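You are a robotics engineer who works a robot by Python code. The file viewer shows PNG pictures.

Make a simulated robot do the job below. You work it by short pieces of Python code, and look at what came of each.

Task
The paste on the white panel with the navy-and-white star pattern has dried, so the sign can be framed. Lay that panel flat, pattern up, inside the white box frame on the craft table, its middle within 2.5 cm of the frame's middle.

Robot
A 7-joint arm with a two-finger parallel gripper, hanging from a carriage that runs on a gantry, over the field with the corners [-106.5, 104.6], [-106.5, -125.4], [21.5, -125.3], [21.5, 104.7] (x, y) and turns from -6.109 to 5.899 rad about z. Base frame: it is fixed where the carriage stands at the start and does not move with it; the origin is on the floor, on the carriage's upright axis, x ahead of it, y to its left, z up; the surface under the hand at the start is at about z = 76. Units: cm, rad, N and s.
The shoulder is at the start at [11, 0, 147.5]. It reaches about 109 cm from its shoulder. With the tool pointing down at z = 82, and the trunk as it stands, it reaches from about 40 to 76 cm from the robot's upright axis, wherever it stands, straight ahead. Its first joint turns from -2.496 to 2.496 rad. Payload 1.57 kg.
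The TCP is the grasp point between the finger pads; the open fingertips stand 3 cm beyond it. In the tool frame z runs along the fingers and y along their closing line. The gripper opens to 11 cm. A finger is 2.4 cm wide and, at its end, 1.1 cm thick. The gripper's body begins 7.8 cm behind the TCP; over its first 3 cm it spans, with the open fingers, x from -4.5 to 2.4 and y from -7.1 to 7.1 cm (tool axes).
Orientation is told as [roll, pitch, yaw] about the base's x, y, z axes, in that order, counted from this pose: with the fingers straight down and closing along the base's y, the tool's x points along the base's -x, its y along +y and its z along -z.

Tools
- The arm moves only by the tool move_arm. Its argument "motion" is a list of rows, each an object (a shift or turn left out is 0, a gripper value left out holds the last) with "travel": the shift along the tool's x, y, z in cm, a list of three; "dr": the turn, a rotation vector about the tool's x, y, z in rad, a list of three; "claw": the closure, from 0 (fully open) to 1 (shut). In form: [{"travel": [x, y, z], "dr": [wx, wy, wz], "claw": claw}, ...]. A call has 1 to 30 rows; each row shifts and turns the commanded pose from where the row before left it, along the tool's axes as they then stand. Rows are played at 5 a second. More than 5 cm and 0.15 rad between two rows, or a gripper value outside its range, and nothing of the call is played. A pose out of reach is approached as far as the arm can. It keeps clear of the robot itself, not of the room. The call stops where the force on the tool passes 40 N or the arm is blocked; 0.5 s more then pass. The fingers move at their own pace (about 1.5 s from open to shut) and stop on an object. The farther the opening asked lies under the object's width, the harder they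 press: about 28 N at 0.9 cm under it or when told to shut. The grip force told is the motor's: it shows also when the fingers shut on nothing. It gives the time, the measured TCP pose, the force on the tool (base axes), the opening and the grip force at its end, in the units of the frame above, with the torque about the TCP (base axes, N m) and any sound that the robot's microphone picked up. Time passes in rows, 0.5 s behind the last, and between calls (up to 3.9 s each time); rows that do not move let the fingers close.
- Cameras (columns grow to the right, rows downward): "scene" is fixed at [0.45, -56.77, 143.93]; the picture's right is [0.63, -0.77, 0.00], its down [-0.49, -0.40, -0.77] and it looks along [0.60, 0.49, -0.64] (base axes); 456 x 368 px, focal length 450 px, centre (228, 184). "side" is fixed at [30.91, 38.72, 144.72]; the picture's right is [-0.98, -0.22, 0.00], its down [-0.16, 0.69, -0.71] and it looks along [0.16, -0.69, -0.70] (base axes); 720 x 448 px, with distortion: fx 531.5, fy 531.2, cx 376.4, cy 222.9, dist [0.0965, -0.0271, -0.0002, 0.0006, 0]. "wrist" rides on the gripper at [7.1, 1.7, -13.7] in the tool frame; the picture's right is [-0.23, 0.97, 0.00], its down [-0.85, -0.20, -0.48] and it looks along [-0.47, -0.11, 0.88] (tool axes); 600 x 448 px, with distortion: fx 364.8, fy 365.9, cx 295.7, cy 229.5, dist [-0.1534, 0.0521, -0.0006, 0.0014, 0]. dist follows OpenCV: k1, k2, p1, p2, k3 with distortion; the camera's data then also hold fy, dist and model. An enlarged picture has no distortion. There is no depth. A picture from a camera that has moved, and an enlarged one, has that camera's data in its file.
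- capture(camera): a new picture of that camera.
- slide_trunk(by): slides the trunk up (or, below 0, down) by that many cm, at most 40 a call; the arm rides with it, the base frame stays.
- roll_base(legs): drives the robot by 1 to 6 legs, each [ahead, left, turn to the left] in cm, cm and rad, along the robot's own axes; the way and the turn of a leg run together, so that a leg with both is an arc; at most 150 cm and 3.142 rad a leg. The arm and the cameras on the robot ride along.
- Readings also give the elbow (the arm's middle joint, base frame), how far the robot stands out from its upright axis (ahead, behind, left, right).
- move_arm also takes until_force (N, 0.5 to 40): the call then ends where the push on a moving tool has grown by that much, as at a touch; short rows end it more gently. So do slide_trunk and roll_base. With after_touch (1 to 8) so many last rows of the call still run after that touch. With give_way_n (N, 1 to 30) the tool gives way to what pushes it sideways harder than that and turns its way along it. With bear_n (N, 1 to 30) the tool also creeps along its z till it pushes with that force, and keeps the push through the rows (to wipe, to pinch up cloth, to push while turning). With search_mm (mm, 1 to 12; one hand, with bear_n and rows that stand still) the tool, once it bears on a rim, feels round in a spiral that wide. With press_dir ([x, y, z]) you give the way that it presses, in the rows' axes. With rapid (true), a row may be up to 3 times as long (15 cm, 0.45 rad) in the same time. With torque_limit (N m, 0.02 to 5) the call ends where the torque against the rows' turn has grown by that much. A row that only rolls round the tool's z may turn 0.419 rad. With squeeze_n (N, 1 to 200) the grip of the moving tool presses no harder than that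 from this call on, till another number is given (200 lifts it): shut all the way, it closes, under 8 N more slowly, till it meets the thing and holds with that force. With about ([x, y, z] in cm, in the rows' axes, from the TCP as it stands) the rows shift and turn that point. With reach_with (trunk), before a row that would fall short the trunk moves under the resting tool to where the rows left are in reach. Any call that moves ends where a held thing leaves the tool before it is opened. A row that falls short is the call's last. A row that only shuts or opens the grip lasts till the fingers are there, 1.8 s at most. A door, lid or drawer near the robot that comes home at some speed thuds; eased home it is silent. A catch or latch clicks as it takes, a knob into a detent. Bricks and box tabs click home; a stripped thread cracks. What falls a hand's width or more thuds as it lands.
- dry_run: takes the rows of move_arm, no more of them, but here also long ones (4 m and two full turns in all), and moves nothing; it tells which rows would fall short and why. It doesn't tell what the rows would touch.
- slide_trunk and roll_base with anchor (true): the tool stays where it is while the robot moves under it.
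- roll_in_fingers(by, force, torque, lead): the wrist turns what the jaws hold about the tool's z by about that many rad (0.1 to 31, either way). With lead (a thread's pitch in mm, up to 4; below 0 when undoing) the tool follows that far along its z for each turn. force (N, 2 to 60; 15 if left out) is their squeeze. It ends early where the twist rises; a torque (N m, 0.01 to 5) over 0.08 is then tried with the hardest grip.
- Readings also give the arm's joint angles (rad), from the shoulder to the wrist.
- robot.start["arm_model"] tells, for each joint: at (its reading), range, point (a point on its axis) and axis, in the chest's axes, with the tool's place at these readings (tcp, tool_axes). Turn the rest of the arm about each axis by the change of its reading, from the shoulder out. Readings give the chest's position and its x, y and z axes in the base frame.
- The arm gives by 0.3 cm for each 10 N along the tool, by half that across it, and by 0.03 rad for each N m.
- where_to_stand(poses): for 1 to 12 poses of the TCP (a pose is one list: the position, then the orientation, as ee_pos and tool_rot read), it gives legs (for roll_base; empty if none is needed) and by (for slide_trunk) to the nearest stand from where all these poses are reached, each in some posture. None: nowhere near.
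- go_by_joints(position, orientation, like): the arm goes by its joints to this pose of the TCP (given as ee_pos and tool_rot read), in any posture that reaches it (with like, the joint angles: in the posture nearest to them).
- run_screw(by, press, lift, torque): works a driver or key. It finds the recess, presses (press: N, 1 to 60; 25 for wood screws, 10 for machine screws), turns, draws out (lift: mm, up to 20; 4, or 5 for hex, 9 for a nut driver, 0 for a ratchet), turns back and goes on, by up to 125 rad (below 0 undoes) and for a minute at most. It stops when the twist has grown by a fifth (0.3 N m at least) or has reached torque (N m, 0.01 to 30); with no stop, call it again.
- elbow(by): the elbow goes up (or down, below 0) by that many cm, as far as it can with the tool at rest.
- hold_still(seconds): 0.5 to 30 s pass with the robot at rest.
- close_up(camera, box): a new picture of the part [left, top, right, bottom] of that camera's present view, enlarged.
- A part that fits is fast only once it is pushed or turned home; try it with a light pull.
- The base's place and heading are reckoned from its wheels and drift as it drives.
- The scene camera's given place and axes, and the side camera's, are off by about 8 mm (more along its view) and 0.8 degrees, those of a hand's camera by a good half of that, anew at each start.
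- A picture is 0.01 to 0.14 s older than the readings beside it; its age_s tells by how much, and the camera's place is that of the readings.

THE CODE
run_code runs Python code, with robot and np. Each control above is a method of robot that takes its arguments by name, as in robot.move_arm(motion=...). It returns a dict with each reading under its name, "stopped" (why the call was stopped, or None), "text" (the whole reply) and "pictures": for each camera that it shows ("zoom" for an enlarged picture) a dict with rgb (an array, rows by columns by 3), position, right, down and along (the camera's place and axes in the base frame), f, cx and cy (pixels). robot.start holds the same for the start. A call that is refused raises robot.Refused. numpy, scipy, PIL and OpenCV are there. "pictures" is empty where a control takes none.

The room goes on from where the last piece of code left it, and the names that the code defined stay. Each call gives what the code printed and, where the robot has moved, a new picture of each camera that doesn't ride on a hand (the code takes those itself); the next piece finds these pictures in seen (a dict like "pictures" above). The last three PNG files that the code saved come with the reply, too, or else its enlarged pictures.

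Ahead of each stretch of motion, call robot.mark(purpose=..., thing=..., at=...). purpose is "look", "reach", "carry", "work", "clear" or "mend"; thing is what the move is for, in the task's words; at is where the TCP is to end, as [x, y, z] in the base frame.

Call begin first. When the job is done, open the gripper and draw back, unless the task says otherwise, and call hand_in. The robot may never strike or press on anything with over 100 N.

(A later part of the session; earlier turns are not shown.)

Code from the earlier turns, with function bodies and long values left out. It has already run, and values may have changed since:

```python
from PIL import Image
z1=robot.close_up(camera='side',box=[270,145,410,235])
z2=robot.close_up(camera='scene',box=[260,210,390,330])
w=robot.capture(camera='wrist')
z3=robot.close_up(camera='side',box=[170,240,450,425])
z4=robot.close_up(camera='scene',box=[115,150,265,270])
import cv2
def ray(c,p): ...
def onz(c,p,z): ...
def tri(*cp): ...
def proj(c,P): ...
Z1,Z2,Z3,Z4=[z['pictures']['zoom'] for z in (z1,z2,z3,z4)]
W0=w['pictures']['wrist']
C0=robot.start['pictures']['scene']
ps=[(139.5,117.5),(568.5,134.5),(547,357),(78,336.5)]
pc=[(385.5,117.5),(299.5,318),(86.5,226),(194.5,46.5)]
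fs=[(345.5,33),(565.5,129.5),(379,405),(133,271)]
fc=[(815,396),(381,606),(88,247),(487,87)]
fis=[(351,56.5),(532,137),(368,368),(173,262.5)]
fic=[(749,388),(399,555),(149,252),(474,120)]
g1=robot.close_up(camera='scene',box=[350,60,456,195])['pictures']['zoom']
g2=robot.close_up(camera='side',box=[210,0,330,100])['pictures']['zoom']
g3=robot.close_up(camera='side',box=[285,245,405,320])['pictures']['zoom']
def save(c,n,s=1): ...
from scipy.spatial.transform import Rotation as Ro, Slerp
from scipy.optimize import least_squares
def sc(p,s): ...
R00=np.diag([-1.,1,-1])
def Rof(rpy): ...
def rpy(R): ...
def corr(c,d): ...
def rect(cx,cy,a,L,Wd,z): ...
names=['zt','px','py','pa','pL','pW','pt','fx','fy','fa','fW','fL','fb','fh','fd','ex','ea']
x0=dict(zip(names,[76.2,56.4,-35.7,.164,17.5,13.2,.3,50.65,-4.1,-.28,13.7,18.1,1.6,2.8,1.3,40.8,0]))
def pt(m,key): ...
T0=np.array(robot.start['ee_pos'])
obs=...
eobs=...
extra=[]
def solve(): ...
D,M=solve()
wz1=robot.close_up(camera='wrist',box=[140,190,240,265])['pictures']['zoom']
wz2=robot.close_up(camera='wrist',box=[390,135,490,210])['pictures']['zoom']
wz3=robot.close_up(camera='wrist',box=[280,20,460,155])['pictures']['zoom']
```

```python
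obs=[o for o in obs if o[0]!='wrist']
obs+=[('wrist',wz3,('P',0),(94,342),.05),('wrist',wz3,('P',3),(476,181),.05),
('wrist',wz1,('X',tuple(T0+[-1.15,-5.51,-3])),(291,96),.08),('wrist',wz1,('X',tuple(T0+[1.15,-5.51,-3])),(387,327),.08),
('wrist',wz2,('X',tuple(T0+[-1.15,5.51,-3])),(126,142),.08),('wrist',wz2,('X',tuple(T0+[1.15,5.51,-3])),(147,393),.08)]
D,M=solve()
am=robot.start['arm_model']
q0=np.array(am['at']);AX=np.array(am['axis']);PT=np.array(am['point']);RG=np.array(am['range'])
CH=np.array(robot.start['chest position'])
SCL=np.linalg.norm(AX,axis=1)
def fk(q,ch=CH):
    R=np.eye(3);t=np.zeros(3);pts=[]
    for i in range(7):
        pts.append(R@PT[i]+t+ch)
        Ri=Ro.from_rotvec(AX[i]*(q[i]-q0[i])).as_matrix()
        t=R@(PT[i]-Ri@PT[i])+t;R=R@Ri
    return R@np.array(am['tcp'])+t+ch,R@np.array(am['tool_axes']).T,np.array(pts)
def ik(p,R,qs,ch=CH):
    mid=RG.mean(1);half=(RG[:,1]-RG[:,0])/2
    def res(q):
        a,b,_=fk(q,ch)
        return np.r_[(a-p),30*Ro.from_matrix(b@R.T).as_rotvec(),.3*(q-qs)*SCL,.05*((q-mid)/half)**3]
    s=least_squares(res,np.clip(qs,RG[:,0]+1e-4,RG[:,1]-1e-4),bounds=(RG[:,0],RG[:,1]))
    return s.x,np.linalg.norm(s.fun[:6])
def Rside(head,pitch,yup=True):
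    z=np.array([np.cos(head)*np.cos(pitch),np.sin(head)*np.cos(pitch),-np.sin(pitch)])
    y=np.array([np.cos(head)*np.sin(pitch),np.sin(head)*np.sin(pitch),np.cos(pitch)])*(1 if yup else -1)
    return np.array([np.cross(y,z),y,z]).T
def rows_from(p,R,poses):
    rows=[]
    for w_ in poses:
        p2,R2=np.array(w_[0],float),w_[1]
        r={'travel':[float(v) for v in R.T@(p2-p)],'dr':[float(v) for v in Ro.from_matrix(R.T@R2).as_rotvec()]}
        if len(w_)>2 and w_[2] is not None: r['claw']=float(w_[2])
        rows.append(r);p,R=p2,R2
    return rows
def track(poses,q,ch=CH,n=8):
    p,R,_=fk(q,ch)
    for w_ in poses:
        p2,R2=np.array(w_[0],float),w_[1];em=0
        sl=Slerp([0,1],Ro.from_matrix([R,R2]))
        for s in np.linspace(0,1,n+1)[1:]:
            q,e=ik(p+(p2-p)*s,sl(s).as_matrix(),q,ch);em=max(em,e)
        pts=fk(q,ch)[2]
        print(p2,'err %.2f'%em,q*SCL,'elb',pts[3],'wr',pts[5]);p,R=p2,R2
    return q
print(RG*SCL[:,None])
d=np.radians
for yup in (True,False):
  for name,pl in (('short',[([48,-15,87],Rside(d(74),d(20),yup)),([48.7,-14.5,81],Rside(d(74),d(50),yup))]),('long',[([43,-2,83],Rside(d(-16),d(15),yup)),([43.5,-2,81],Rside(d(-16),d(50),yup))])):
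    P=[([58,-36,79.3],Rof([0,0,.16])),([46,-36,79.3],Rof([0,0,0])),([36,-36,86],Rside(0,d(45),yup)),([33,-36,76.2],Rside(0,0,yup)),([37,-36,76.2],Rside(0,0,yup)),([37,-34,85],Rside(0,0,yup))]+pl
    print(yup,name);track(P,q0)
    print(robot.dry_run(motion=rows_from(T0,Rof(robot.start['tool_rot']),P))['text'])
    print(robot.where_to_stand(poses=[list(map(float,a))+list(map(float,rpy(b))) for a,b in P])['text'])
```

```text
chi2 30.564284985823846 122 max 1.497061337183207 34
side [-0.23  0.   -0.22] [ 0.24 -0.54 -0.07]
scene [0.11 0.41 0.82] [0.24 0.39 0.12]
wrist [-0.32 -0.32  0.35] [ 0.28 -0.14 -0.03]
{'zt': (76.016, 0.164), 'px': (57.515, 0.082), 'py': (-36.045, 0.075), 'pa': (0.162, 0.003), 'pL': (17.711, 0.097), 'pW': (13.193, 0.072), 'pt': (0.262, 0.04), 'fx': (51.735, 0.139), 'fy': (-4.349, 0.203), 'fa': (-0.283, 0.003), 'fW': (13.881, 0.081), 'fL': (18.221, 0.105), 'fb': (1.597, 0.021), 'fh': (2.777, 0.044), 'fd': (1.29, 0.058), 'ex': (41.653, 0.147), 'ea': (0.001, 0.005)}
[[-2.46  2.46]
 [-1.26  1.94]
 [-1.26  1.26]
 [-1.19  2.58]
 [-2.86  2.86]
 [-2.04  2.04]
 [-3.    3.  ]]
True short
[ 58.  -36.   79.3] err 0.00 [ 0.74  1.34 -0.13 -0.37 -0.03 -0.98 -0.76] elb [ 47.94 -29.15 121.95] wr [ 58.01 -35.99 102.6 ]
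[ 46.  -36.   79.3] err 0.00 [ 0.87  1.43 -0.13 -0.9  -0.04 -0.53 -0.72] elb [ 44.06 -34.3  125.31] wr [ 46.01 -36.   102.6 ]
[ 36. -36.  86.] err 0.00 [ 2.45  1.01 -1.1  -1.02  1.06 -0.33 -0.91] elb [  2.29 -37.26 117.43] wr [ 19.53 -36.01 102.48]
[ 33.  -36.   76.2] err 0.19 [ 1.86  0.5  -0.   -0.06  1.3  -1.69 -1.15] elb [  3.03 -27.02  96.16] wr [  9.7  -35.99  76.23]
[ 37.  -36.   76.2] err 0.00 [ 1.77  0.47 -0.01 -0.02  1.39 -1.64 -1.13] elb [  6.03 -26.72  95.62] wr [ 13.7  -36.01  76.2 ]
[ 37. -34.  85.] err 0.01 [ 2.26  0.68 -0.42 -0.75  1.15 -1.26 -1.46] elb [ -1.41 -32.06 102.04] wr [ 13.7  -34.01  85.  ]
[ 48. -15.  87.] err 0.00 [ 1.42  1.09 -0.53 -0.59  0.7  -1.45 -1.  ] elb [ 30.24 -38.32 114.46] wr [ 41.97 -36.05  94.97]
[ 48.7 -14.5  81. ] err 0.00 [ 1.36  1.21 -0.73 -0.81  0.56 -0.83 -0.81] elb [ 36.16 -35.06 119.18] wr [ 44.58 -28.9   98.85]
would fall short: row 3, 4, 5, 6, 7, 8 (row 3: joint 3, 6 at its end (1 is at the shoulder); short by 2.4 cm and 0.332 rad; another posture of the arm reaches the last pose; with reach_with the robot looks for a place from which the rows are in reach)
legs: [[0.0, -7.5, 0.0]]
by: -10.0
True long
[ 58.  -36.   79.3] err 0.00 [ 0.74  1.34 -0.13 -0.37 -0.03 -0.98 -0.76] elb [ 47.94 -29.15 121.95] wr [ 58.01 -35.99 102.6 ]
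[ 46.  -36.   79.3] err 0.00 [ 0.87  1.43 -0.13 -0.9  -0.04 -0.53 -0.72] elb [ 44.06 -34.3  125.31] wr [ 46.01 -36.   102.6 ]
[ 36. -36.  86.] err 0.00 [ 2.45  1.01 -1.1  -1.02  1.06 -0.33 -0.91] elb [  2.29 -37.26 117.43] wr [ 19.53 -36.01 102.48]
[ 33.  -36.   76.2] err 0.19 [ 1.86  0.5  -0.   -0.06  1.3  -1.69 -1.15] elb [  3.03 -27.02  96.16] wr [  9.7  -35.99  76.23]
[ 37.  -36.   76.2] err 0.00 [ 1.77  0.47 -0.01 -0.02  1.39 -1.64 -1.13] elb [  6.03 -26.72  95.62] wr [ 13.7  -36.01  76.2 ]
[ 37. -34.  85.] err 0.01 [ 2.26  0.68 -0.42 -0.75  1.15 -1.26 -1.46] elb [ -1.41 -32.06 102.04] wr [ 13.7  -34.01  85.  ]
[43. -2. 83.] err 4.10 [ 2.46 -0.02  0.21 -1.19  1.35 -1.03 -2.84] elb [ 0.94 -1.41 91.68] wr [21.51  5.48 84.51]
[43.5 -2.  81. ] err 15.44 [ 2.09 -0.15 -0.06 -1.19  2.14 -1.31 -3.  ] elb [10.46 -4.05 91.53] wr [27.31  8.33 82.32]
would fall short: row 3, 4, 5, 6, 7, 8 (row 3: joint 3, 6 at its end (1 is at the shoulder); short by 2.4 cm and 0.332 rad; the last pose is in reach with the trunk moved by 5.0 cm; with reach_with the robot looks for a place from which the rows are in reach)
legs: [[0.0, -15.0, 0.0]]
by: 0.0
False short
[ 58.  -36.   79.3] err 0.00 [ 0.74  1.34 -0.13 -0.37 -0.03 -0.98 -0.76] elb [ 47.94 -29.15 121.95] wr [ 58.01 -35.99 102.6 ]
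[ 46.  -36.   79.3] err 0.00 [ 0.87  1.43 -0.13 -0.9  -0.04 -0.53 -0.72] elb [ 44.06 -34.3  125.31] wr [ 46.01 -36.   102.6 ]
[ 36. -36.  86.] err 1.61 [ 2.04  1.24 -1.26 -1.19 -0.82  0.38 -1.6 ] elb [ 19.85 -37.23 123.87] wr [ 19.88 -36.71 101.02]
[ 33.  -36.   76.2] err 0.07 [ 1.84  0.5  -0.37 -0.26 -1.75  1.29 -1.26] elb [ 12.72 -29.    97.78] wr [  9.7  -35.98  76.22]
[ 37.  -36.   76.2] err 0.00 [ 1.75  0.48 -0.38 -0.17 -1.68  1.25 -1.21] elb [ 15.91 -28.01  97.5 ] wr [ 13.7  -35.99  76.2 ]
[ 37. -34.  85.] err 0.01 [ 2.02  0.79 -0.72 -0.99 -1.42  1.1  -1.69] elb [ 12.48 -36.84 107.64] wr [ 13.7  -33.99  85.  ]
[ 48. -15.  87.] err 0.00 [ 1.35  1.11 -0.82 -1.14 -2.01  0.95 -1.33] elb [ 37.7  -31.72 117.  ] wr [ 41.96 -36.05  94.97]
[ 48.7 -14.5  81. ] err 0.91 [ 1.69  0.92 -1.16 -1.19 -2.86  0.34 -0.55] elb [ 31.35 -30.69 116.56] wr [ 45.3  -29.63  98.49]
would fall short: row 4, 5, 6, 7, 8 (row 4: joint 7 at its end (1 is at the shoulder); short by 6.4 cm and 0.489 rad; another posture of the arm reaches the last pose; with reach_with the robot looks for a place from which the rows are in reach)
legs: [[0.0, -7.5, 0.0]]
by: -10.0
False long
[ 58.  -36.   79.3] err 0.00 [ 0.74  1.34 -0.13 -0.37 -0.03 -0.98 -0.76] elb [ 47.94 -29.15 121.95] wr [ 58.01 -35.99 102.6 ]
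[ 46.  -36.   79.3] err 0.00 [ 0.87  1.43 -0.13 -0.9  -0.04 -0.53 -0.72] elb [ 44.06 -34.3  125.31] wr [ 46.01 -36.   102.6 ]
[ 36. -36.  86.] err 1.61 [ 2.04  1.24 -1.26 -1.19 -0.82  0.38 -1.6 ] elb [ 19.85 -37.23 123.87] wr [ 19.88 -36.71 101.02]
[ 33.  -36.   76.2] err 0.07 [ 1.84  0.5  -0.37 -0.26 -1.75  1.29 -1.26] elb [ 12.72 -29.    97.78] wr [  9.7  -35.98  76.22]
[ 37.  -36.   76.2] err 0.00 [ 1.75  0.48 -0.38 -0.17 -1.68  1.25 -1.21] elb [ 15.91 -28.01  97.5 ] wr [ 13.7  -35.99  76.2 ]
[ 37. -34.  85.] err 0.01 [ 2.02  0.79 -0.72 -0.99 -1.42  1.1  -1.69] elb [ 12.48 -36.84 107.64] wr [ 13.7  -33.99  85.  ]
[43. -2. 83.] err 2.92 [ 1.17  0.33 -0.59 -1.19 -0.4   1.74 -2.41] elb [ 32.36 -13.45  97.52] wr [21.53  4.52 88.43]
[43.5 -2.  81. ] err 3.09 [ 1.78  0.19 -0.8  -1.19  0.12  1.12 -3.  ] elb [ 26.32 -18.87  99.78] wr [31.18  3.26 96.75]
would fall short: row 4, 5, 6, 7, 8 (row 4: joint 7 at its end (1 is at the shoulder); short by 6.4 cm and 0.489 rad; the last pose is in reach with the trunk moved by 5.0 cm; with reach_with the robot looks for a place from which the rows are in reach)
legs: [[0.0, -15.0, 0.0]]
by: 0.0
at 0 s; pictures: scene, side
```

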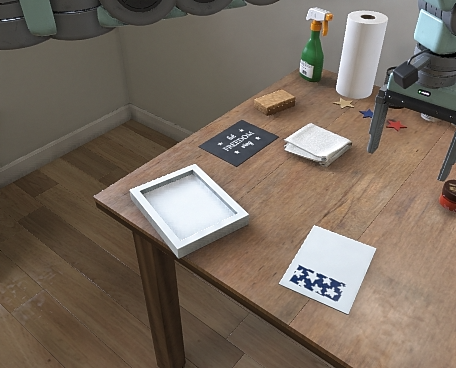

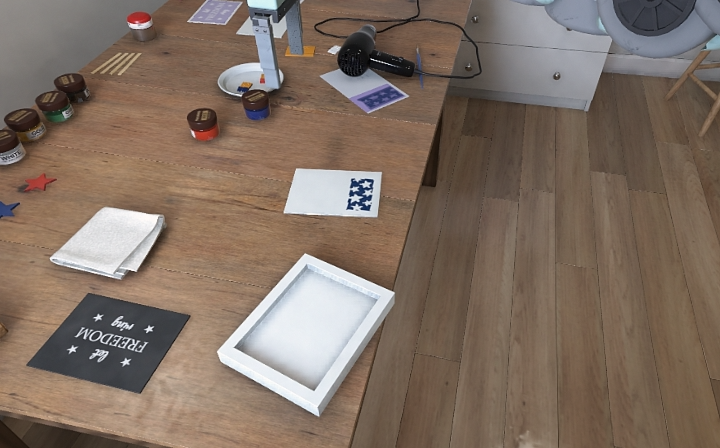

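```python
Rs0=Rof(robot.start['tool_rot'])
pa=M['pa'];fa=M['fa']+np.pi/2
def swing(pA,RA,pB,RB,bulge,lift,n=8):
    sl=Slerp([0,1],Ro.from_matrix([RA,RB]));out=[]
    for s in np.linspace(0,1,n+1)[1:]:
        R=Ro.from_rotvec([bulge*np.sin(np.pi*s),0,0]).as_matrix()@sl(s).as_matrix()
        out.append((pA+(pB-pA)*s+np.array([0,0,lift*np.sin(np.pi*s)]),R))
    return out
for yc,hd in ((-36,pa),(-33,pa),(-31,pa),(-33,0)):
  for bulge in (0,.3,.55):
    u=np.array([np.cos(hd),np.sin(hd),0]);c=np.array([46.4,yc,76.15])
    g=c-u*(8.86+1.0);pre=g-u*3.5
    P=[([57.5,-36,79.3],Rof([0,0,pa])),(c+[0,0,3.15],Rof([0,0,hd]))]
    P+=swing(c+[0,0,4.5],Rof([0,0,hd]),pre,Rside(hd,0),bulge,4)
    P+=[(g,Rside(hd,0)),(g+[0,0,8],Rside(hd,d(5))),([48,-15,88],Rside(fa,d(20))),([48.7,-14.5,81],Rside(fa,d(50)))]
    print(yc,hd,bulge,robot.dry_run(motion=rows_from(T0,Rs0,P))['text'])
    if yc==-33 and hd==pa: track(P,q0,n=3)
```

```text
is posture; short by 0.4 cm and 0.105 rad; another posture of the arm reaches the last pose; with reach_with the robot looks for a place from which the rows are in reach)
-33 0.16204459651935496 0 would fall short: row 6, 7, 8, 10, 11 (row 6: joint 3, 6 at its end (1 is at the shoulder); short by 1.7 cm and 0.262 rad; another posture of the arm reaches the last pose; with reach_with the robot looks for a place from which the rows are in reach)
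[ 57.5 -36.   79.3] err 0.01 [ 0.75  1.35 -0.14 -0.39 -0.04 -0.96 -0.76] elb [ 47.78 -29.41 122.21] wr [ 57.51 -36.   102.6 ]
[ 46.4 -33.   79.3] err 0.00 [ 0.87  1.43 -0.2  -0.98 -0.06 -0.46 -0.77] elb [ 45.66 -32.48 125.44] wr [ 46.41 -33.   102.6 ]
[ 44.75 -33.27  81.62] err 0.00 [ 1.2   1.46 -0.42 -1.    0.35 -0.52 -1.1 ] elb [ 37.42 -38.73 126.8 ] wr [ 41.58 -37.05 104.39]
[ 43.1  -33.54  82.35] err 0.00 [ 1.46  1.41 -0.54 -0.96  0.6  -0.63 -1.3 ] elb [ 29.09 -42.32 125.16] wr [ 36.36 -40.4  103.58]
[ 41.46 -33.81  82.66] err 0.00 [ 1.65  1.32 -0.56 -0.9   0.74 -0.77 -1.4 ] elb [ 21.59 -44.11 122.2 ] wr [ 31.   -42.85 101.41]
[ 39.81 -34.08  82.4 ] err 0.00 [ 1.76  1.21 -0.5  -0.83  0.81 -0.92 -1.45] elb [ 15.12 -44.42 118.17] wr [ 25.74 -44.25  97.94]
[ 38.16 -34.35  81.53] err 0.00 [ 1.83  1.08 -0.39 -0.73  0.86 -1.1  -1.46] elb [  9.92 -43.23 113.37] wr [ 20.83 -44.52  93.33]
[ 36.51 -34.62  80.1 ] err 0.00 [ 1.84  0.94 -0.25 -0.58  0.92 -1.31 -1.43] elb [  6.3  -40.49 108.09] wr [ 16.49 -43.66  87.88]
[ 34.86 -34.89  78.24] err 0.00 [ 1.81  0.76 -0.09 -0.34  1.04 -1.56 -1.31] elb [  4.57 -35.86 102.44] wr [ 12.91 -41.74  82.  ]
[ 33.22 -35.16  76.15] err 0.70 [ 1.63  0.49  0.16  0.08  1.39 -1.84 -1.03] elb [  5.27 -27.58  96.39] wr [ 10.2  -38.5   76.93]
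[ 36.67 -34.59  76.15] err 0.63 [ 1.52  0.49  0.18  0.05  1.48 -1.79 -1.05] elb [  7.8  -27.72  96.28] wr [ 13.64 -38.04  76.75]
[ 36.67 -34.59  84.15] err 0.01 [ 1.35  0.2   0.41  0.99  1.85 -1.7  -0.35] elb [  4.79 -18.9   94.15] wr [ 13.76 -38.34  86.18]
[ 48. -15.  88.] err 0.61 [ 0.3   0.32  0.94  0.84  1.97 -2.04 -0.37] elb [ 22.39 -25.38 103.4 ] wr [ 41.56 -35.52  96.19]
[ 48.7 -14.5  81. ] err 0.00 [ 0.07  0.19  1.13  1.1   1.78 -1.68 -0.18] elb [ 23.49 -24.27 106.51] wr [ 44.52 -28.88  98.85]
-33 0.16204459651935496 0.3 would fall short: row 10, 11, 13 (row 10: the arm can't take that pose from this posture; short by 1.5 cm and 0.105 rad; another posture of the arm reaches the last pose; with reach_with the robot looks for a place from which the rows are in reach)
[ 57.5 -36.   79.3] err 0.01 [ 0.75  1.35 -0.14 -0.39 -0.04 -0.96 -0.76] elb [ 47.78 -29.41 122.21] wr [ 57.51 -36.   102.6 ]
[ 46.4 -33.   79.3] err 0.00 [ 0.87  1.43 -0.2  -0.98 -0.06 -0.46 -0.77] elb [ 45.66 -32.48 125.44] wr [ 46.41 -33.   102.6 ]
[ 44.75 -33.27  81.62] err 0.00 [ 1.2   1.44 -0.34 -0.91  0.38 -0.7  -1.17] elb [ 36.02 -39.93 125.97] wr [ 41.58 -39.63 103.81]
[ 43.1  -33.54  82.35] err 0.00 [ 1.35  1.37 -0.29 -0.8   0.56 -0.97 -1.29] elb [ 28.62 -43.46 123.12] wr [ 36.36 -44.71 101.66]
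[ 41.46 -33.81  82.66] err 0.00 [ 1.43  1.27 -0.21 -0.69  0.67 -1.2  -1.29] elb [ 22.6  -44.76 119.28] wr [ 31.   -47.64  98.22]
[ 39.81 -34.08  82.4 ] err 0.00 [ 1.5   1.16 -0.13 -0.61  0.77 -1.37 -1.27] elb [ 17.38 -44.48 115.15] wr [ 25.74 -48.39  94.24]
[ 38.16 -34.35  81.53] err 0.00 [ 1.57  1.04 -0.07 -0.54  0.87 -1.47 -1.25] elb [ 12.76 -42.96 111.02] wr [ 20.83 -47.36  90.09]
[ 36.51 -34.62  80.1 ] err 0.00 [ 1.64  0.91 -0.02 -0.46  0.98 -1.56 -1.24] elb [  8.82 -40.19 106.76] wr [ 16.49 -45.09  85.8 ]
[ 34.86 -34.89  78.24] err 0.00 [ 1.68  0.75  0.04 -0.3   1.12 -1.67 -1.21] elb [  6.04 -35.68 102.01] wr [ 12.91 -42.12  81.19]
[ 33.22 -35.16  76.15] err 0.70 [ 1.62  0.49  0.17  0.08  1.4  -1.84 -1.03] elb [  5.28 -27.57  96.39] wr [ 10.2  -38.5   76.93]
[ 36.67 -34.59  76.15] err 0.63 [ 1.52  0.49  0.18  0.05  1.48 -1.79 -1.05] elb [  7.8  -27.72  96.28] wr [ 13.64 -38.04  76.75]
[ 36.67 -34.59  84.15] err 0.01 [ 1.35  0.2   0.41  0.99  1.85 -1.7  -0.35] elb [  4.79 -18.9   94.15] wr [ 13.76 -38.34  86.18]
[ 48. -15.  88.] err 0.61 [ 0.3   0.32  0.94  0.84  1.97 -2.04 -0.37] elb [ 22.39 -25.38 103.4 ] wr [ 41.56 -35.52  96.19]
[ 48.7 -14.5  81. ] err 0.00 [ 0.07  0.19  1.13  1.1   1.78 -1.68 -0.18] elb [ 23.49 -24.27 106.51] wr [ 44.52 -28.88  98.85]
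-33 0.16204459651935496 0.55 would fall short: row 6, 7, 10, 11 (row 6: joint 6 at its end (1 is at the shoulder); short by 0.4 cm and 0.087 rad; another posture of the arm reaches the last pose; with reach_with the robot looks for a place from which the rows are in reach)
[ 57.5 -36.   79.3] err 0.01 [ 0.75  1.35 -0.14 -0.39 -0.04 -0.96 -0.76] elb [ 47.78 -29.41 122.21] wr [ 57.51 -36.   102.6 ]
[ 46.4 -33.   79.3] err 0.00 [ 0.87  1.43 -0.2  -0.98 -0.06 -0.46 -0.77] elb [ 45.66 -32.48 125.44] wr [ 46.41 -33.   102.6 ]
[ 44.75 -33.27  81.62] err 0.00 [ 1.19  1.42 -0.28 -0.82  0.39 -0.86 -1.2 ] elb [ 35.08 -40.63 124.98] wr [ 41.58 -41.72 103.1 ]
[ 43.1  -33.54  82.35] err 0.00 [ 1.29  1.29 -0.16 -0.59  0.54 -1.28 -1.23] elb [ 28.03 -43.37 120.18] wr [ 36.36 -47.93  99.39]
[ 41.46 -33.81  82.66] err 0.00 [ 1.33  1.14 -0.04 -0.36  0.67 -1.61 -1.12] elb [ 22.57 -43.21 114.47] wr [ 31.   -50.83  94.64]
[ 39.81 -34.08  82.4 ] err 0.00 [ 1.39  1.    0.04 -0.22  0.82 -1.78 -1.  ] elb [ 17.88 -41.68 109.72] wr [ 25.74 -50.87  90.33]
[ 38.16 -34.35  81.53] err 0.00 [ 1.46  0.91  0.07 -0.21  0.94 -1.8  -0.96] elb [ 13.71 -40.05 106.69] wr [ 20.83 -48.97  86.89]
[ 36.51 -34.62  80.1 ] err 0.00 [ 1.55  0.83  0.08 -0.26  1.04 -1.76 -1.01] elb [  9.91 -38.19 104.34] wr [ 16.49 -45.93  83.87]
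[ 34.86 -34.89  78.24] err 0.00 [ 1.63  0.71  0.09 -0.21  1.16 -1.75 -1.08] elb [  6.72 -34.7  101.1 ] wr [ 12.91 -42.37  80.48]
[ 33.22 -35.16  76.15] err 0.70 [ 1.62  0.49  0.17  0.09  1.4  -1.84 -1.03] elb [  5.29 -27.56  96.38] wr [ 10.2  -38.5   76.93]
[ 36.67 -34.59  76.15] err 0.63 [ 1.52  0.49  0.18  0.05  1.48 -1.79 -1.05] elb [  7.8  -27.72  96.28] wr [ 13.64 -38.04  76.75]
[ 36.67 -34.59  84.15] err 0.01 [ 1.35  0.2   0.41  0.99  1.85 -1.7  -0.35] elb [  4.79 -18.9   94.15] wr [ 13.76 -38.34  86.18]
[ 48. -15.  88.] err 0.61 [ 0.3   0.32  0.94  0.84  1.97 -2.04 -0.37] elb [ 22.39 -25.38 103.4 ] wr [ 41.56 -35.52  96.19]
[ 48.7 -14.5  81. ] err 0.00 [ 0.07  0.19  1.13  1.1   1.78 -1.68 -0.18] elb [ 23.49 -24.27 106.51] wr [ 44.52 -28.88  98.85]
-31 0.16204459651935496 0 would fall short: row 5, 6, 7, 8, 9, 10, 11, 12, 13, 14 (row 5: joint 3, 6 at its end (1 is at the shoulder); short by 0.9 cm and 0.122 rad; another posture of the arm reaches the last pose; with reach_with the robot looks for a place from which the rows are in reach)
-31 0.16204459651935496 0.3 would fall short: row 10 (row 10: the arm can't take that pose from this posture; short by 0.4 cm and 0.017 rad; another posture of the arm reaches the last pose; with reach_with the robot looks for a place from which the rows are in reach)
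-31 0.16204459651935496 0.55 would fall short: row 10 (row 10: the arm can't take that pose from this posture; short by 0.4 cm and 0.017 rad; another posture of the arm reaches the last pose; with reach_with the robot looks for a place from which the rows are in reach)
-33 0 0 would fall short: row 6, 7, 8, 9, 10, 11, 12, 13, 14 (row 6: joint 3, 6 at its end (1 is at the shoulder); short by 1.7 cm and 0.262 rad; another posture of the arm reaches the last pose; with reach_with the robot looks for a place from which the rows are in reach)
-33 0 0.3 would fall short: row 7, 8, 9, 10, 11, 12, 13, 14 (row 7: joint 1, 6 at its end (1 is at the shoulder); short by 2.0 cm and 0.244 rad; another posture of the arm reaches the last pose; with reach_with the robot looks for a place from which the rows are in reach)
-33 0 0.55 would fall short: row 13 (row 13: joint 6 at its end (1 is at the shoulder); short by 1.3 cm and 0.087 rad; another posture of the arm reaches the last pose; with reach_with the robot looks for a place from which the rows are in reach)
at 0 s; pictures: scene, side
```

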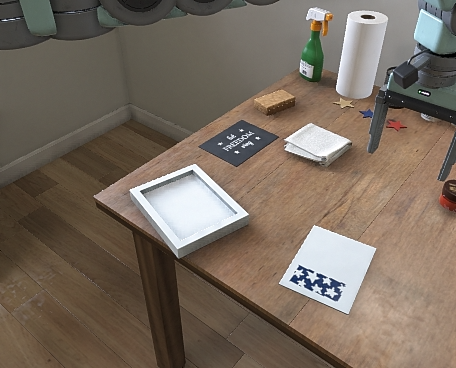

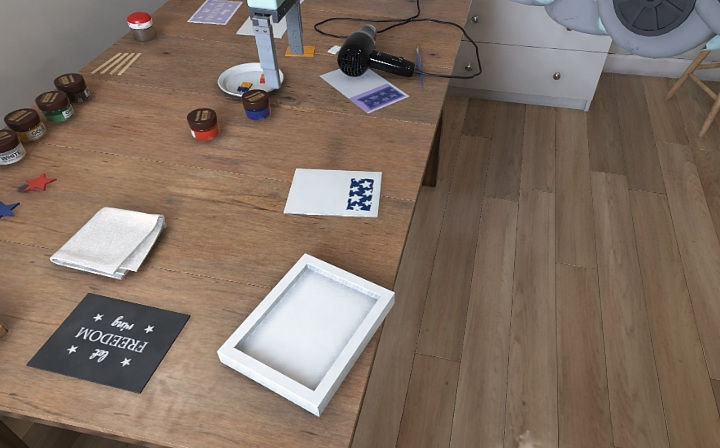

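```python
for dz in (3,5,7):
 for yc,hd in ((-37.8,pa),(-36,pa),(-34,pa)):
  for bulge in (.2,.35,.5):
    u=np.array([np.cos(hd),np.sin(hd),0]);c=np.array([46.4,yc,76.15])
    g=c-u*(8.86+1.0);pre=g-u*3.5
    P=[([57.5,-36,79.3],Rof([0,0,pa])),(c+[0,0,3.15],Rof([0,0,hd]))]
    P+=swing(c+[0,0,4.5],Rof([0,0,hd]),pre,Rside(hd,0),bulge,4)
    P+=[(g,Rside(hd,0)),(g+[0,0,8],Rside(hd,d(5))),([49,-12.5,90],Rside(fa,d(25))),([49,-12.5,85.5],Rside(fa,d(25))),([48.7,-14.5,82],Rside(fa,d(50)))]
    P=[(np.array(a)+[0,0,dz],b) for a,b in P]
    print(dz,yc,bulge,robot.dry_run(motion=rows_from(T0,Rs0,P))['text'][:150])
```

```text
3 -37.8 0.2 would fall short: row 10, 11, 15 (row 10: the arm can't take that pose from this posture; short by 2.2 cm and 0.157 rad; another posture of the arm re
3 -37.8 0.35 would fall short: row 10, 11 (row 10: the arm can't take that pose from this posture; short by 2.8 cm and 0.209 rad; another posture of the arm reache
3 -37.8 0.5 would fall short: row 6, 7, 8, 9, 10, 11, 15 (row 6: the arm can't take that pose from this posture; short by 1.7 cm and 0.279 rad; another posture of
3 -36 0.2 would fall short: row 10 (row 10: the arm can't take that pose from this posture; short by 0.8 cm and 0.052 rad; another posture of the arm reaches th
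3 -36 0.35 would fall short: row 10, 11 (row 10: the arm can't take that pose from this posture; short by 0.8 cm and 0.052 rad; another posture of the arm reache
3 -36 0.5 would fall short: row 10, 11 (row 10: the arm can't take that pose from this posture; short by 1.1 cm and 0.087 rad; another posture of the arm reache
3 -34 0.2 would fall short: row 4, 5, 6, 15 (row 4: joint 3, 6 at its end (1 is at the shoulder); short by 1.0 cm and 0.157 rad; another posture of the arm reac
3 -34 0.35 every row is in reach
3 -34 0.5 every row is in reach
5 -37.8 0.2 every row is in reach
5 -37.8 0.35 would fall short: row 10 (row 10: the arm can't take that pose from this posture; short by 0.4 cm and 0.017 rad; another posture of the arm reaches th
5 -37.8 0.5 would fall short: row 6, 7, 10 (row 6: joint 6 at its end (1 is at the shoulder); short by 0.5 cm and 0.105 rad; another posture of the arm reaches th
5 -36 0.2 would fall short: row 4, 5, 6, 13, 15 (row 4: joint 3, 6 at its end (1 is at the shoulder); short by 1.5 cm and 0.244 rad; another posture of the arm 
5 -36 0.35 every row is in reach
5 -36 0.5 would fall short: row 13, 15 (row 13: joint 3, 4 at its end (1 is at the shoulder); short by 6.2 cm and 0.227 rad; another posture of the arm reaches 
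5 -34 0.2 would fall short: row 4, 5, 6, 7, 8, 9, 10 (row 4: joint 3, 6 at its end (1 is at the shoulder); short by 1.9 cm and 0.314 rad; another posture of the
5 -34 0.35 would fall short: row 3, 4, 5, 6, 7, 8 (row 3: joint 3, 6 at its end (1 is at the shoulder); short by 0.5 cm and 0.052 rad; another posture of the arm
5 -34 0.5 would fall short: row 3, 4, 5, 6 (row 3: joint 3, 6 at its end (1 is at the shoulder); short by 0.7 cm and 0.087 rad; another posture of the arm reach
7 -37.8 0.2 would fall short: row 4, 5, 13, 15 (row 4: joint 3, 6 at its end (1 is at the shoulder); short by 2.0 cm and 0.314 rad; another posture of the arm rea
7 -37.8 0.35 would fall short: row 3 (row 3: joint 3, 6 at its end (1 is at the shoulder); short by 0.4 cm and 0.035 rad; another posture of the arm reaches the la
7 -37.8 0.5 would fall short: row 13, 15 (row 13: joint 3, 4 at its end (1 is at the shoulder); short by 11.4 cm and 0.436 rad; another posture of the arm reaches
7 -36 0.2 would fall short: row 3, 4, 5, 6, 7, 8, 9, 10 (row 3: joint 3, 6 at its end (1 is at the shoulder); short by 0.6 cm and 0.052 rad; another posture of 
7 -36 0.35 would fall short: row 3, 4, 5, 6, 7, 8 (row 3: joint 3, 6 at its end (1 is at the shoulder); short by 0.9 cm and 0.105 rad; another posture of the arm
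7 -36 0.5 would fall short: row 3, 4, 5 (row 3: joint 3, 6 at its end (1 is at the shoulder); short by 1.2 cm and 0.157 rad; another posture of the arm reaches 
7 -34 0.2 would fall short: row 3, 4, 5, 6, 7, 8, 9, 10, 11, 12, 13, 14, 15 (row 3: joint 3, 6 at its end (1 is at the shoulder); short by 0.9 cm and 0.087 rad;
7 -34 0.35 would fall short: row 3, 4, 5, 6, 7, 8, 9, 10, 11, 12, 13, 14, 15 (row 3: joint 3, 6 at its end (1 is at the shoulder); short by 1.2 cm and 0.14 rad; 
7 -34 0.5 would fall short: row 3, 4, 5, 6, 7, 8, 9, 10, 11, 12, 13, 14, 15 (row 3: joint 3, 6 at its end (1 is at the shoulder); short by 1.3 cm and 0.192 rad;
at 0 s; pictures: scene, side
```

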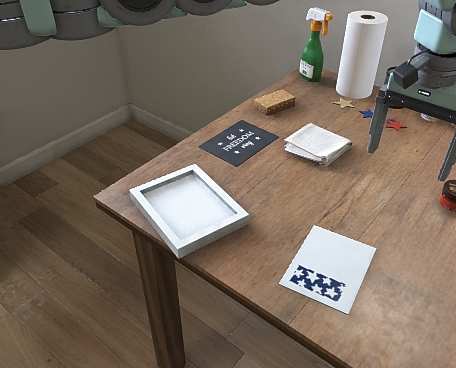

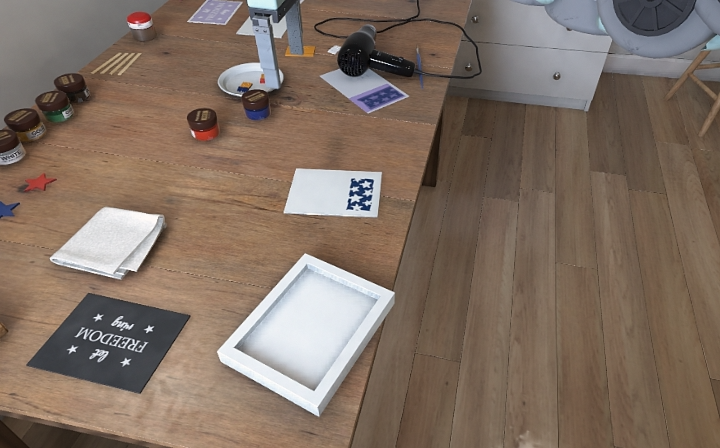

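```python
for dz in (5,7):
 for yc,hd in ((-37.8,pa),(-36,pa),(-34,pa)):
  for bulge in (.25,.35,.45):
    u=np.array([np.cos(hd),np.sin(hd),0]);c=np.array([46.4,yc,76.15])
    g=c-u*(8.86+1.0)+[0,0,dz];pre=g-u*3.5
    P=[(np.array([57.5,-36,79.3])+u*1,Rof([0,0,pa])),(c+u*1+[0,0,3.15],Rof([0,0,hd]))]
    P+=swing(c+u*1+[0,0,4.5],Rof([0,0,hd]),pre,Rside(hd,0),bulge,1.5)
    P+=[(g,Rside(hd,0)),(g+[2,3,5],Rside(hd+.15,d(5))),([49,-12.5,89],Rside(fa,d(25))),([49,-12.5,85.5],Rside(fa,d(25))),([48.7,-14.5,82.5],Rside(fa,d(47))),([48,-17,86],Rside(fa,d(47)))]
    print(dz,yc,bulge,robot.dry_run(motion=rows_from(T0,Rs0,P))['text'][:150])
    if dz==7 and yc==-36 and bulge==.35: track(P,q0,n=3)
```

```text
5 -37.8 0.25 would fall short: row 16 (row 16: joint 3, 4 at its end (1 is at the shoulder); short by 2.2 cm and 0.0 rad; another posture of the arm reaches the la
5 -37.8 0.35 would fall short: row 7, 8 (row 7: the arm can't take that pose from this posture; short by 1.8 cm and 0.244 rad; another posture of the arm reaches t
5 -37.8 0.45 would fall short: row 5, 6, 7, 8, 9, 10 (row 5: the arm can't take that pose from this posture; short by 0.3 cm and 0.052 rad; another posture of the 
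5 -36 0.25 would fall short: row 16 (row 16: joint 3, 4 at its end (1 is at the shoulder); short by 2.2 cm and 0.0 rad; another posture of the arm reaches the la
5 -36 0.35 every row is in reach
5 -36 0.45 would fall short: row 6, 7, 8 (row 6: the arm can't take that pose from this posture; short by 0.8 cm and 0.14 rad; another posture of the arm reaches
5 -34 0.25 would fall short: row 16 (row 16: joint 3, 4 at its end (1 is at the shoulder); short by 2.2 cm and 0.0 rad; another posture of the arm reaches the la
5 -34 0.35 every row is in reach
5 -34 0.45 would fall short: row 16 (row 16: joint 3, 4 at its end (1 is at the shoulder); short by 2.2 cm and 0.0 rad; another posture of the arm reaches the la
7 -37.8 0.25 every row is in reach
7 -37.8 0.35 would fall short: row 16 (row 16: joint 3, 4 at its end (1 is at the shoulder); short by 2.2 cm and 0.0 rad; another posture of the arm reaches the la
7 -37.8 0.45 would fall short: row 6, 7, 8 (row 6: the arm can't take that pose from this posture; short by 2.0 cm and 0.314 rad; another posture of the arm reache
7 -36 0.25 every row is in reach
7 -36 0.35 every row is in reach
[ 58.49 -35.84  79.3 ] err 0.01 [ 0.74  1.34 -0.13 -0.34 -0.04 -1.   -0.75] elb [ 48.06 -28.89 121.72] wr [ 58.49 -35.83 102.6 ]
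[ 47.39 -35.84  79.3 ] err 0.00 [ 0.9   1.42 -0.19 -0.85 -0.05 -0.57 -0.82] elb [ 44.53 -33.63 125.17] wr [ 47.4  -35.83 102.6 ]
[ 45.62 -36.13  81.54] err 0.00 [ 1.16  1.43 -0.25 -0.76  0.34 -0.85 -1.16] elb [ 35.63 -40.44 125.28] wr [ 42.44 -42.91 103.6 ]
[ 43.84 -36.42  82.34] err 0.00 [ 1.28  1.34 -0.18 -0.61  0.52 -1.16 -1.23] elb [ 28.74 -43.51 121.96] wr [ 37.1  -48.27 101.23]
[ 42.07 -36.71  82.97] err 0.00 [ 1.36  1.24 -0.09 -0.48  0.65 -1.41 -1.2 ] elb [ 23.11 -44.42 117.97] wr [ 31.61 -51.24  97.88]
[ 40.3 -37.   83.4] err 0.00 [ 1.43  1.14 -0.03 -0.41  0.77 -1.56 -1.15] elb [ 18.18 -44.15 114.46] wr [ 26.23 -51.88  94.51]
[ 38.53 -37.29  83.6 ] err 0.00 [ 1.51  1.07  0.01 -0.43  0.89 -1.61 -1.13] elb [ 13.67 -43.4  111.86] wr [ 21.2  -50.68  91.55]
[ 36.76 -37.58  83.59] err 0.00 [ 1.6   1.    0.02 -0.5   1.   -1.62 -1.18] elb [  9.44 -42.22 109.71] wr [ 16.74 -48.24  88.91]
[ 34.99 -37.87  83.41] err 0.00 [ 1.69  0.93  0.02 -0.55  1.11 -1.63 -1.25] elb [  5.67 -40.29 107.29] wr [ 13.04 -45.16  86.21]
[ 33.22 -38.16  83.15] err 0.00 [ 1.77  0.83  0.03 -0.54  1.21 -1.69 -1.31] elb [  2.81 -37.33 104.28] wr [ 10.22 -41.92  83.15]
[ 36.67 -37.59  83.15] err 0.00 [ 1.74  0.82 -0.02 -0.57  1.26 -1.64 -1.33] elb [  5.08 -37.48 103.97] wr [ 13.68 -41.36  83.15]
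[ 38.67 -34.59  88.15] err 0.00 [ 1.79  1.02 -0.17 -0.92  1.17 -1.45 -1.44] elb [  6.22 -42.3  110.55] wr [ 16.58 -41.72  90.18]
[ 49.  -12.5  89. ] err 0.00 [ 1.26  1.26 -0.44 -0.95  0.85 -1.23 -1.2 ] elb [ 35.14 -38.43 119.51] wr [ 43.1  -32.77  98.85]
[ 49.  -12.5  85.5] err 0.00 [ 1.22  1.17 -0.37 -0.82  0.8  -1.26 -1.17] elb [ 34.7  -37.69 116.03] wr [ 43.1  -32.77  95.35]
[ 48.7 -14.5  82.5] err 0.00 [ 1.21  1.28 -0.49 -0.99  0.76 -0.83 -1.1 ] elb [ 37.92 -36.49 120.44] wr [ 44.27 -29.76  99.54]
[ 48. -17.  86.] err 0.00 [ 1.27  1.38 -0.54 -1.05  0.77 -0.89 -1.09] elb [ 37.   -37.78 124.22] wr [ 43.56 -32.26 103.04]
7 -36 0.45 would fall short: row 16 (row 16: joint 3, 4 at its end (1 is at the shoulder); short by 2.2 cm and 0.0 rad; another posture of the arm reaches the la
7 -34 0.25 would fall short: row 16 (row 16: joint 3, 4 at its end (1 is at the shoulder); short by 2.2 cm and 0.0 rad; another posture of the arm reaches the la
7 -34 0.35 every row is in reach
7 -34 0.45 would fall short: row 16 (row 16: joint 3, 4 at its end (1 is at the shoulder); short by 2.2 cm and 0.0 rad; another posture of the arm reaches the la
at 0 s; pictures: scene, side
```

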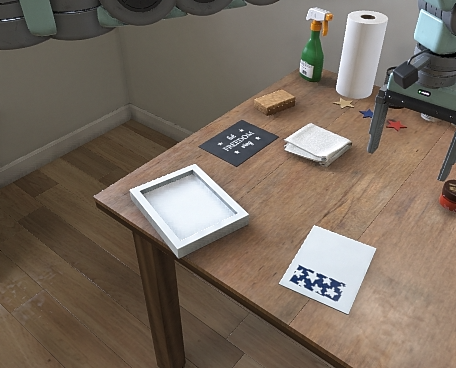

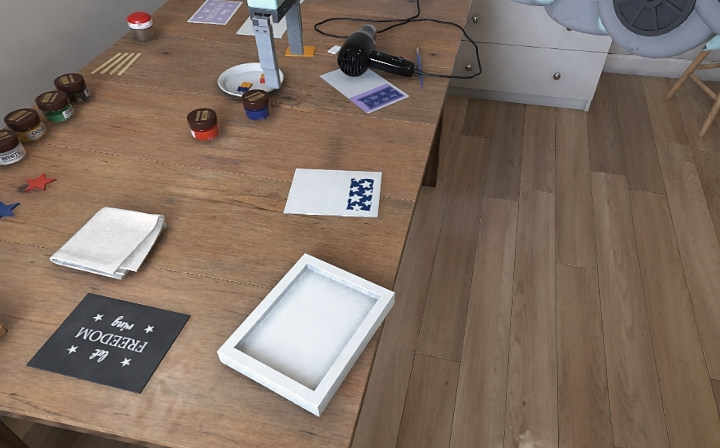

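```python
last=robot.start
def cur(): return np.array(last['ee_pos'],float),Rof(last['tool_rot'])
def show(r):
    print({k:r[k] for k in ('stopped','time_s','ee_pos','tool_rot','force','torque','opening','grip_force','chest position')},np.array(r['joint angles'])*SCL)
    ex=[l for l in r['text'].split('\n') if l.split(':')[0] not in robot.start]
    if ex: print(ex)
def mv(rows,**k):
    global last
    last=robot.move_arm(motion=rows,**k);show(last);return last
def ease(n):
    s=np.linspace(0,1,n+1)[1:];return s*s*(3-2*s)
def line(p2,R2,n,claw=None,smooth=True,frm=None):
    p,R=frm or cur();sl=Slerp([0,1],Ro.from_matrix([R,R2]))
    ss=ease(n) if smooth else np.linspace(0,1,n+1)[1:]
    return rows_from(p,R,[(p+(np.array(p2)-p)*s,sl(s).as_matrix(),claw) for s in ss])
u=np.array([np.cos(pa),np.sin(pa),0])
tp=np.array([M['px'],M['py'],0])+u*1.0
robot.mark(purpose='reach',thing='white panel with the navy-and-white star pattern',at=[float(tp[0]),float(tp[1]),79.3])
mv(line(tp+[0,0,80.4],Rof([0,0,pa]),11,claw=.32))
W1=robot.capture(camera='wrist')['pictures']['wrist'];save(W1,'a.png',1.5)
h1=robot.close_up(camera='side',box=[270,125,410,225])['pictures']['zoom'];save(h1,'b.png',1.5)
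h2=robot.close_up(camera='scene',box=[270,210,400,320])['pictures']['zoom'];save(h2,'c.png',2)
T1,R1=cur();O1=last['opening']
```

```text
{'stopped': None, 'time_s': 2.7, 'ee_pos': [58.59, -35.9, 80.44], 'tool_rot': [0.001, -0.003, 0.159], 'force': [-0.2, -0.5, 0.9], 'torque': [-0.02, -0.03, -0.02], 'opening': 7.5, 'grip_force': 0.1, 'chest position': [-0.01, 0.08, 139.24]} [ 1.09  1.55 -0.63 -0.65 -0.02 -0.9  -0.61]
["joints allow a turn about the tool's z of: [4.014, -2.443]"]
at 3 s; pictures: scene, side, a.png, b.png, c.png
```

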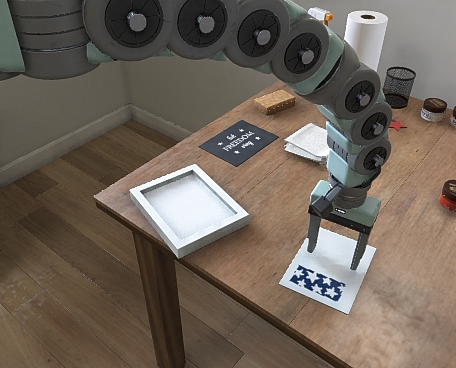

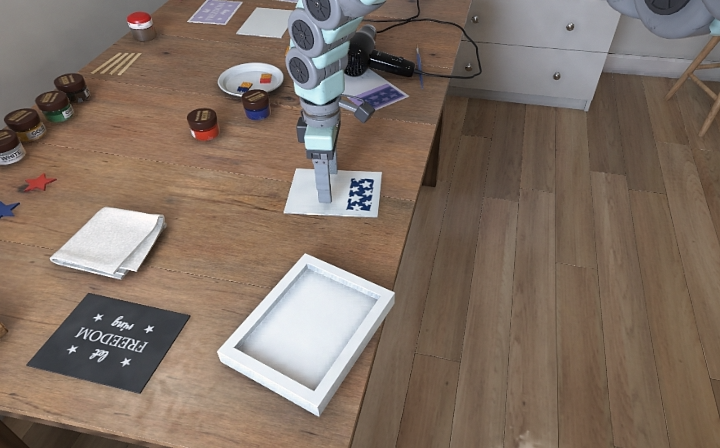

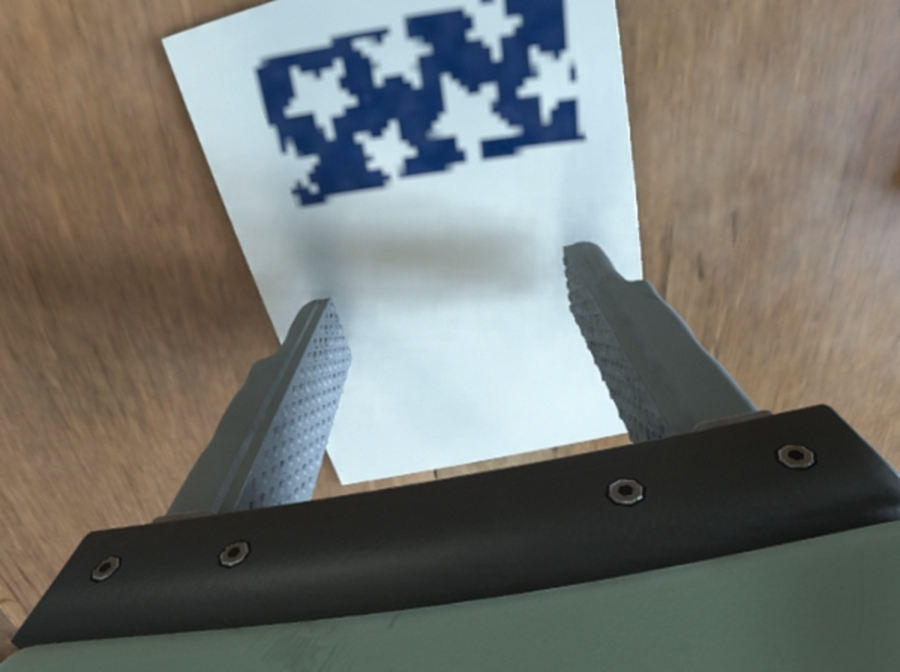

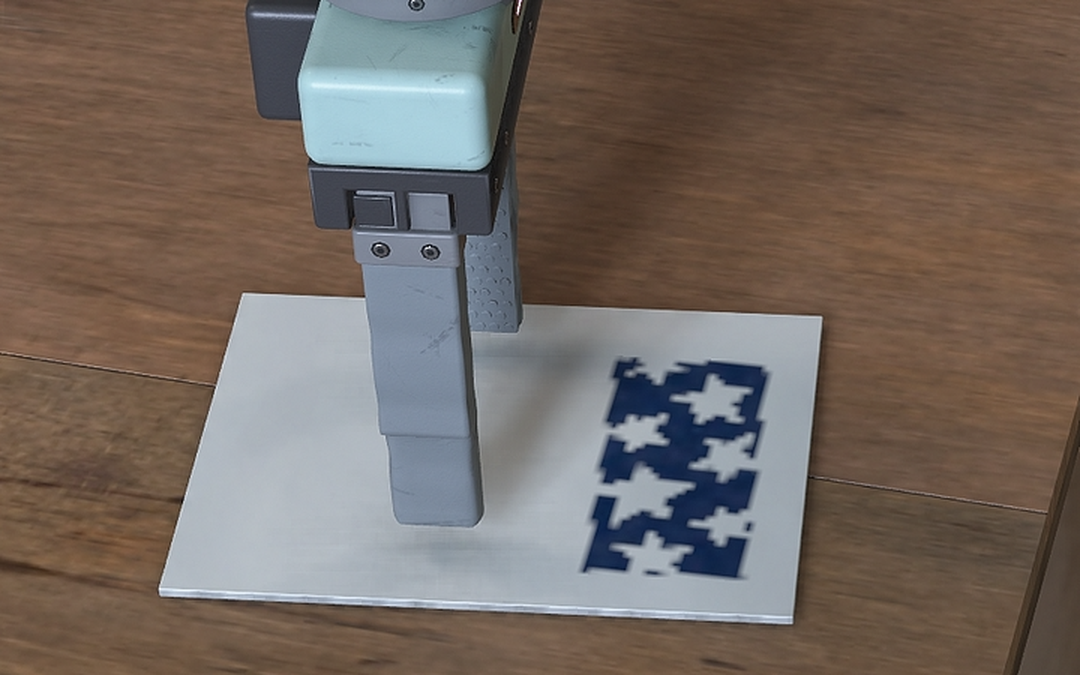

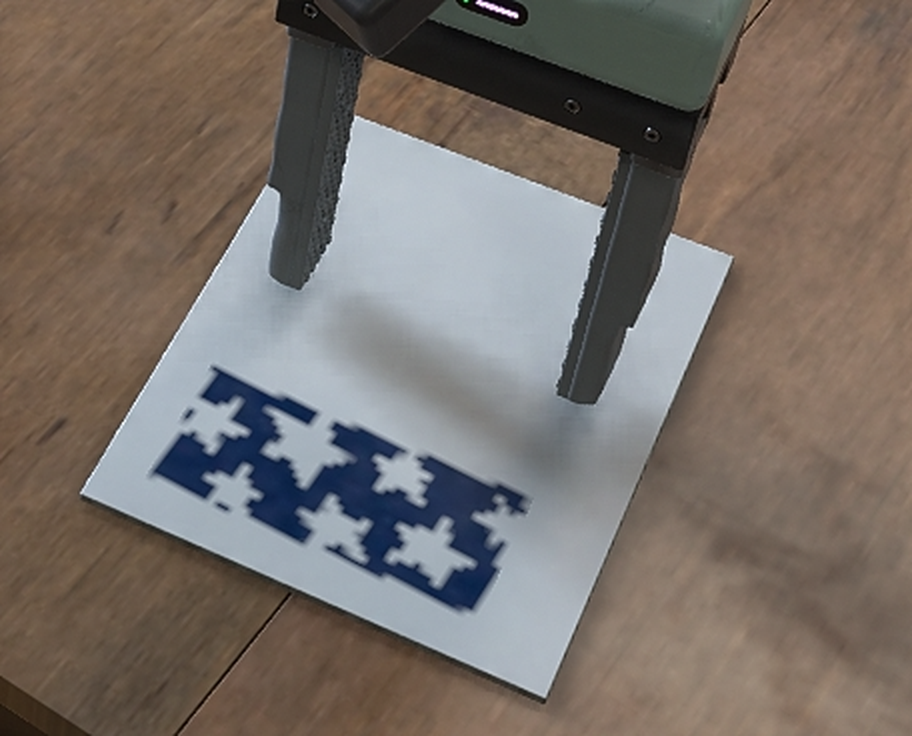

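```python
def tipP(T,R,O,sx,sy): return ('X',tuple(T+R@np.array([sx*1.15,sy*O/2,3])))
obs+=[('wrist',W1,('P',1),sc((162,40),1.5),.08),('wrist',W1,('P',0),sc((342,485),1.5),.08),
('side',h1,tipP(T1,R1,O1,1,-1),sc((517,333),1.5),.1),('scene',h2,tipP(T1,R1,O1,1,1),sc((302,291),2),.1),('scene',h2,tipP(T1,R1,O1,1,-1),sc((555,394),2),.1)]
D,M=solve()
robot.mark(purpose='reach',thing='white panel with the navy-and-white star pattern',at=[58.6,-35.9,79.2])
mv([{'travel':[0,0,.4]}]*2+[{'travel':[0,0,.08]}]*12,until_force=3)
```

```text
chi2 35.6648616229607 132 max 1.682589369033426 34
side [-0.14  0.08 -0.34] [ 0.27 -0.55 -0.12]
scene [0.08 0.42 0.62] [0.2  0.38 0.09]
wrist [-0.28 -0.29  0.33] [ 0.32 -0.23 -0.19]
{'zt': (75.946, 0.086), 'px': (57.462, 0.054), 'py': (-36.094, 0.043), 'pa': (0.163, 0.003), 'pL': (17.741, 0.058), 'pW': (13.229, 0.046), 'pt': (0.263, 0.04), 'fx': (51.648, 0.11), 'fy': (-4.332, 0.112), 'fa': (-0.283, 0.003), 'fW': (13.906, 0.054), 'fL': (18.255, 0.069), 'fb': (1.601, 0.02), 'fh': (2.78, 0.042), 'fd': (1.293, 0.057), 'ex': (41.571, 0.1), 'ea': (0.001, 0.005)}
{'stopped': "stopped in row 8: the force on the tool changed by as much as was asked; the commanded pose now lies on the row's line, as far along as the tool got", 'time_s': 4.8, 'ee_pos': [58.52, -35.85, 79.27], 'tool_rot': [0.001, -0.003, 0.157], 'force': [-0.1, 0.2, 0.5], 'torque': [-0.02, 0.05, -0.01], 'opening': 7.5, 'grip_force': 0.0, 'chest position': [-0.01, 0.08, 139.23]} [ 1.08  1.5  -0.59 -0.61 -0.05 -0.91 -0.61]
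["joints allow a turn about the tool's z of: [4.014, -2.443]", "stopped in row 8: the force on the tool changed by as much as was asked; the commanded pose now lies on the row's line, as far along as the tool got"]
at 5 s; pictures: scene, side
```

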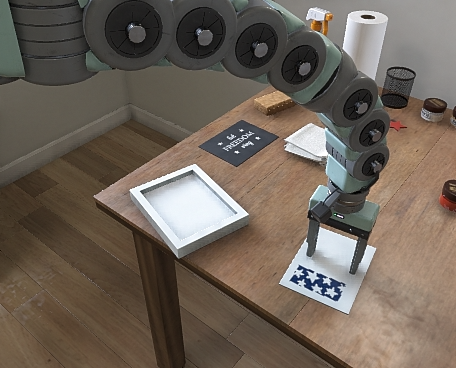

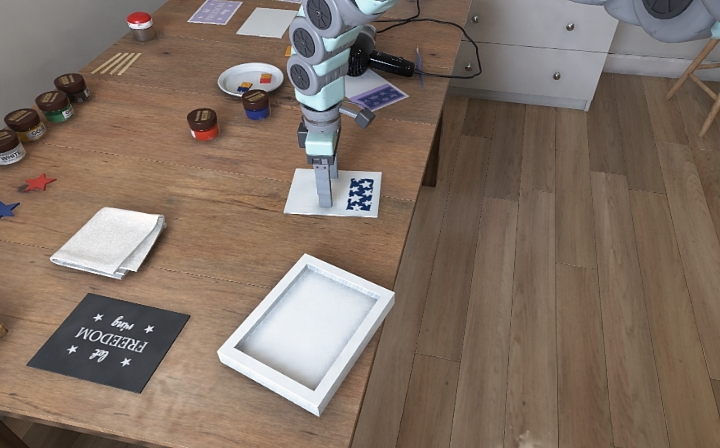

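```python
p,R=cur()
goal=p+[-11.1,0,0]
rows=[{'travel':[0,0,.08]},{'travel':[0,0,.04]}]+line(goal,R,18)
print(robot.dry_run(motion=rows)['text'])
robot.mark(purpose='work',thing='white panel with the navy-and-white star pattern',at=[float(v) for v in goal])
mv(rows,bear_n=6)
W2=robot.capture(camera='wrist')['pictures']['wrist'];save(W2,'a.png',1.5)
i1=robot.close_up(camera='side',box=[325,155,465,245])['pictures']['zoom'];save(i1,'b.png',1.5)
i2=robot.close_up(camera='scene',box=[220,245,360,360])['pictures']['zoom'];save(i2,'c.png',2)
T2,R2=cur()
```

```text
every row is in reach
{'stopped': None, 'time_s': 9.1, 'ee_pos': [47.83, -36.02, 79.46], 'tool_rot': [-0.001, -0.004, 0.159], 'force': [1.8, 0.0, 4.8], 'torque': [-0.06, 0.03, 0.03], 'opening': 7.5, 'grip_force': 0.0, 'chest position': [0.03, 0.07, 139.24]} [ 1.36  1.77 -1.   -1.18  0.35 -0.53 -0.83]
["joints allow a turn about the tool's z of: [3.84, -2.269]"]
at 9 s; pictures: scene, side, a.png, b.png, c.png
```

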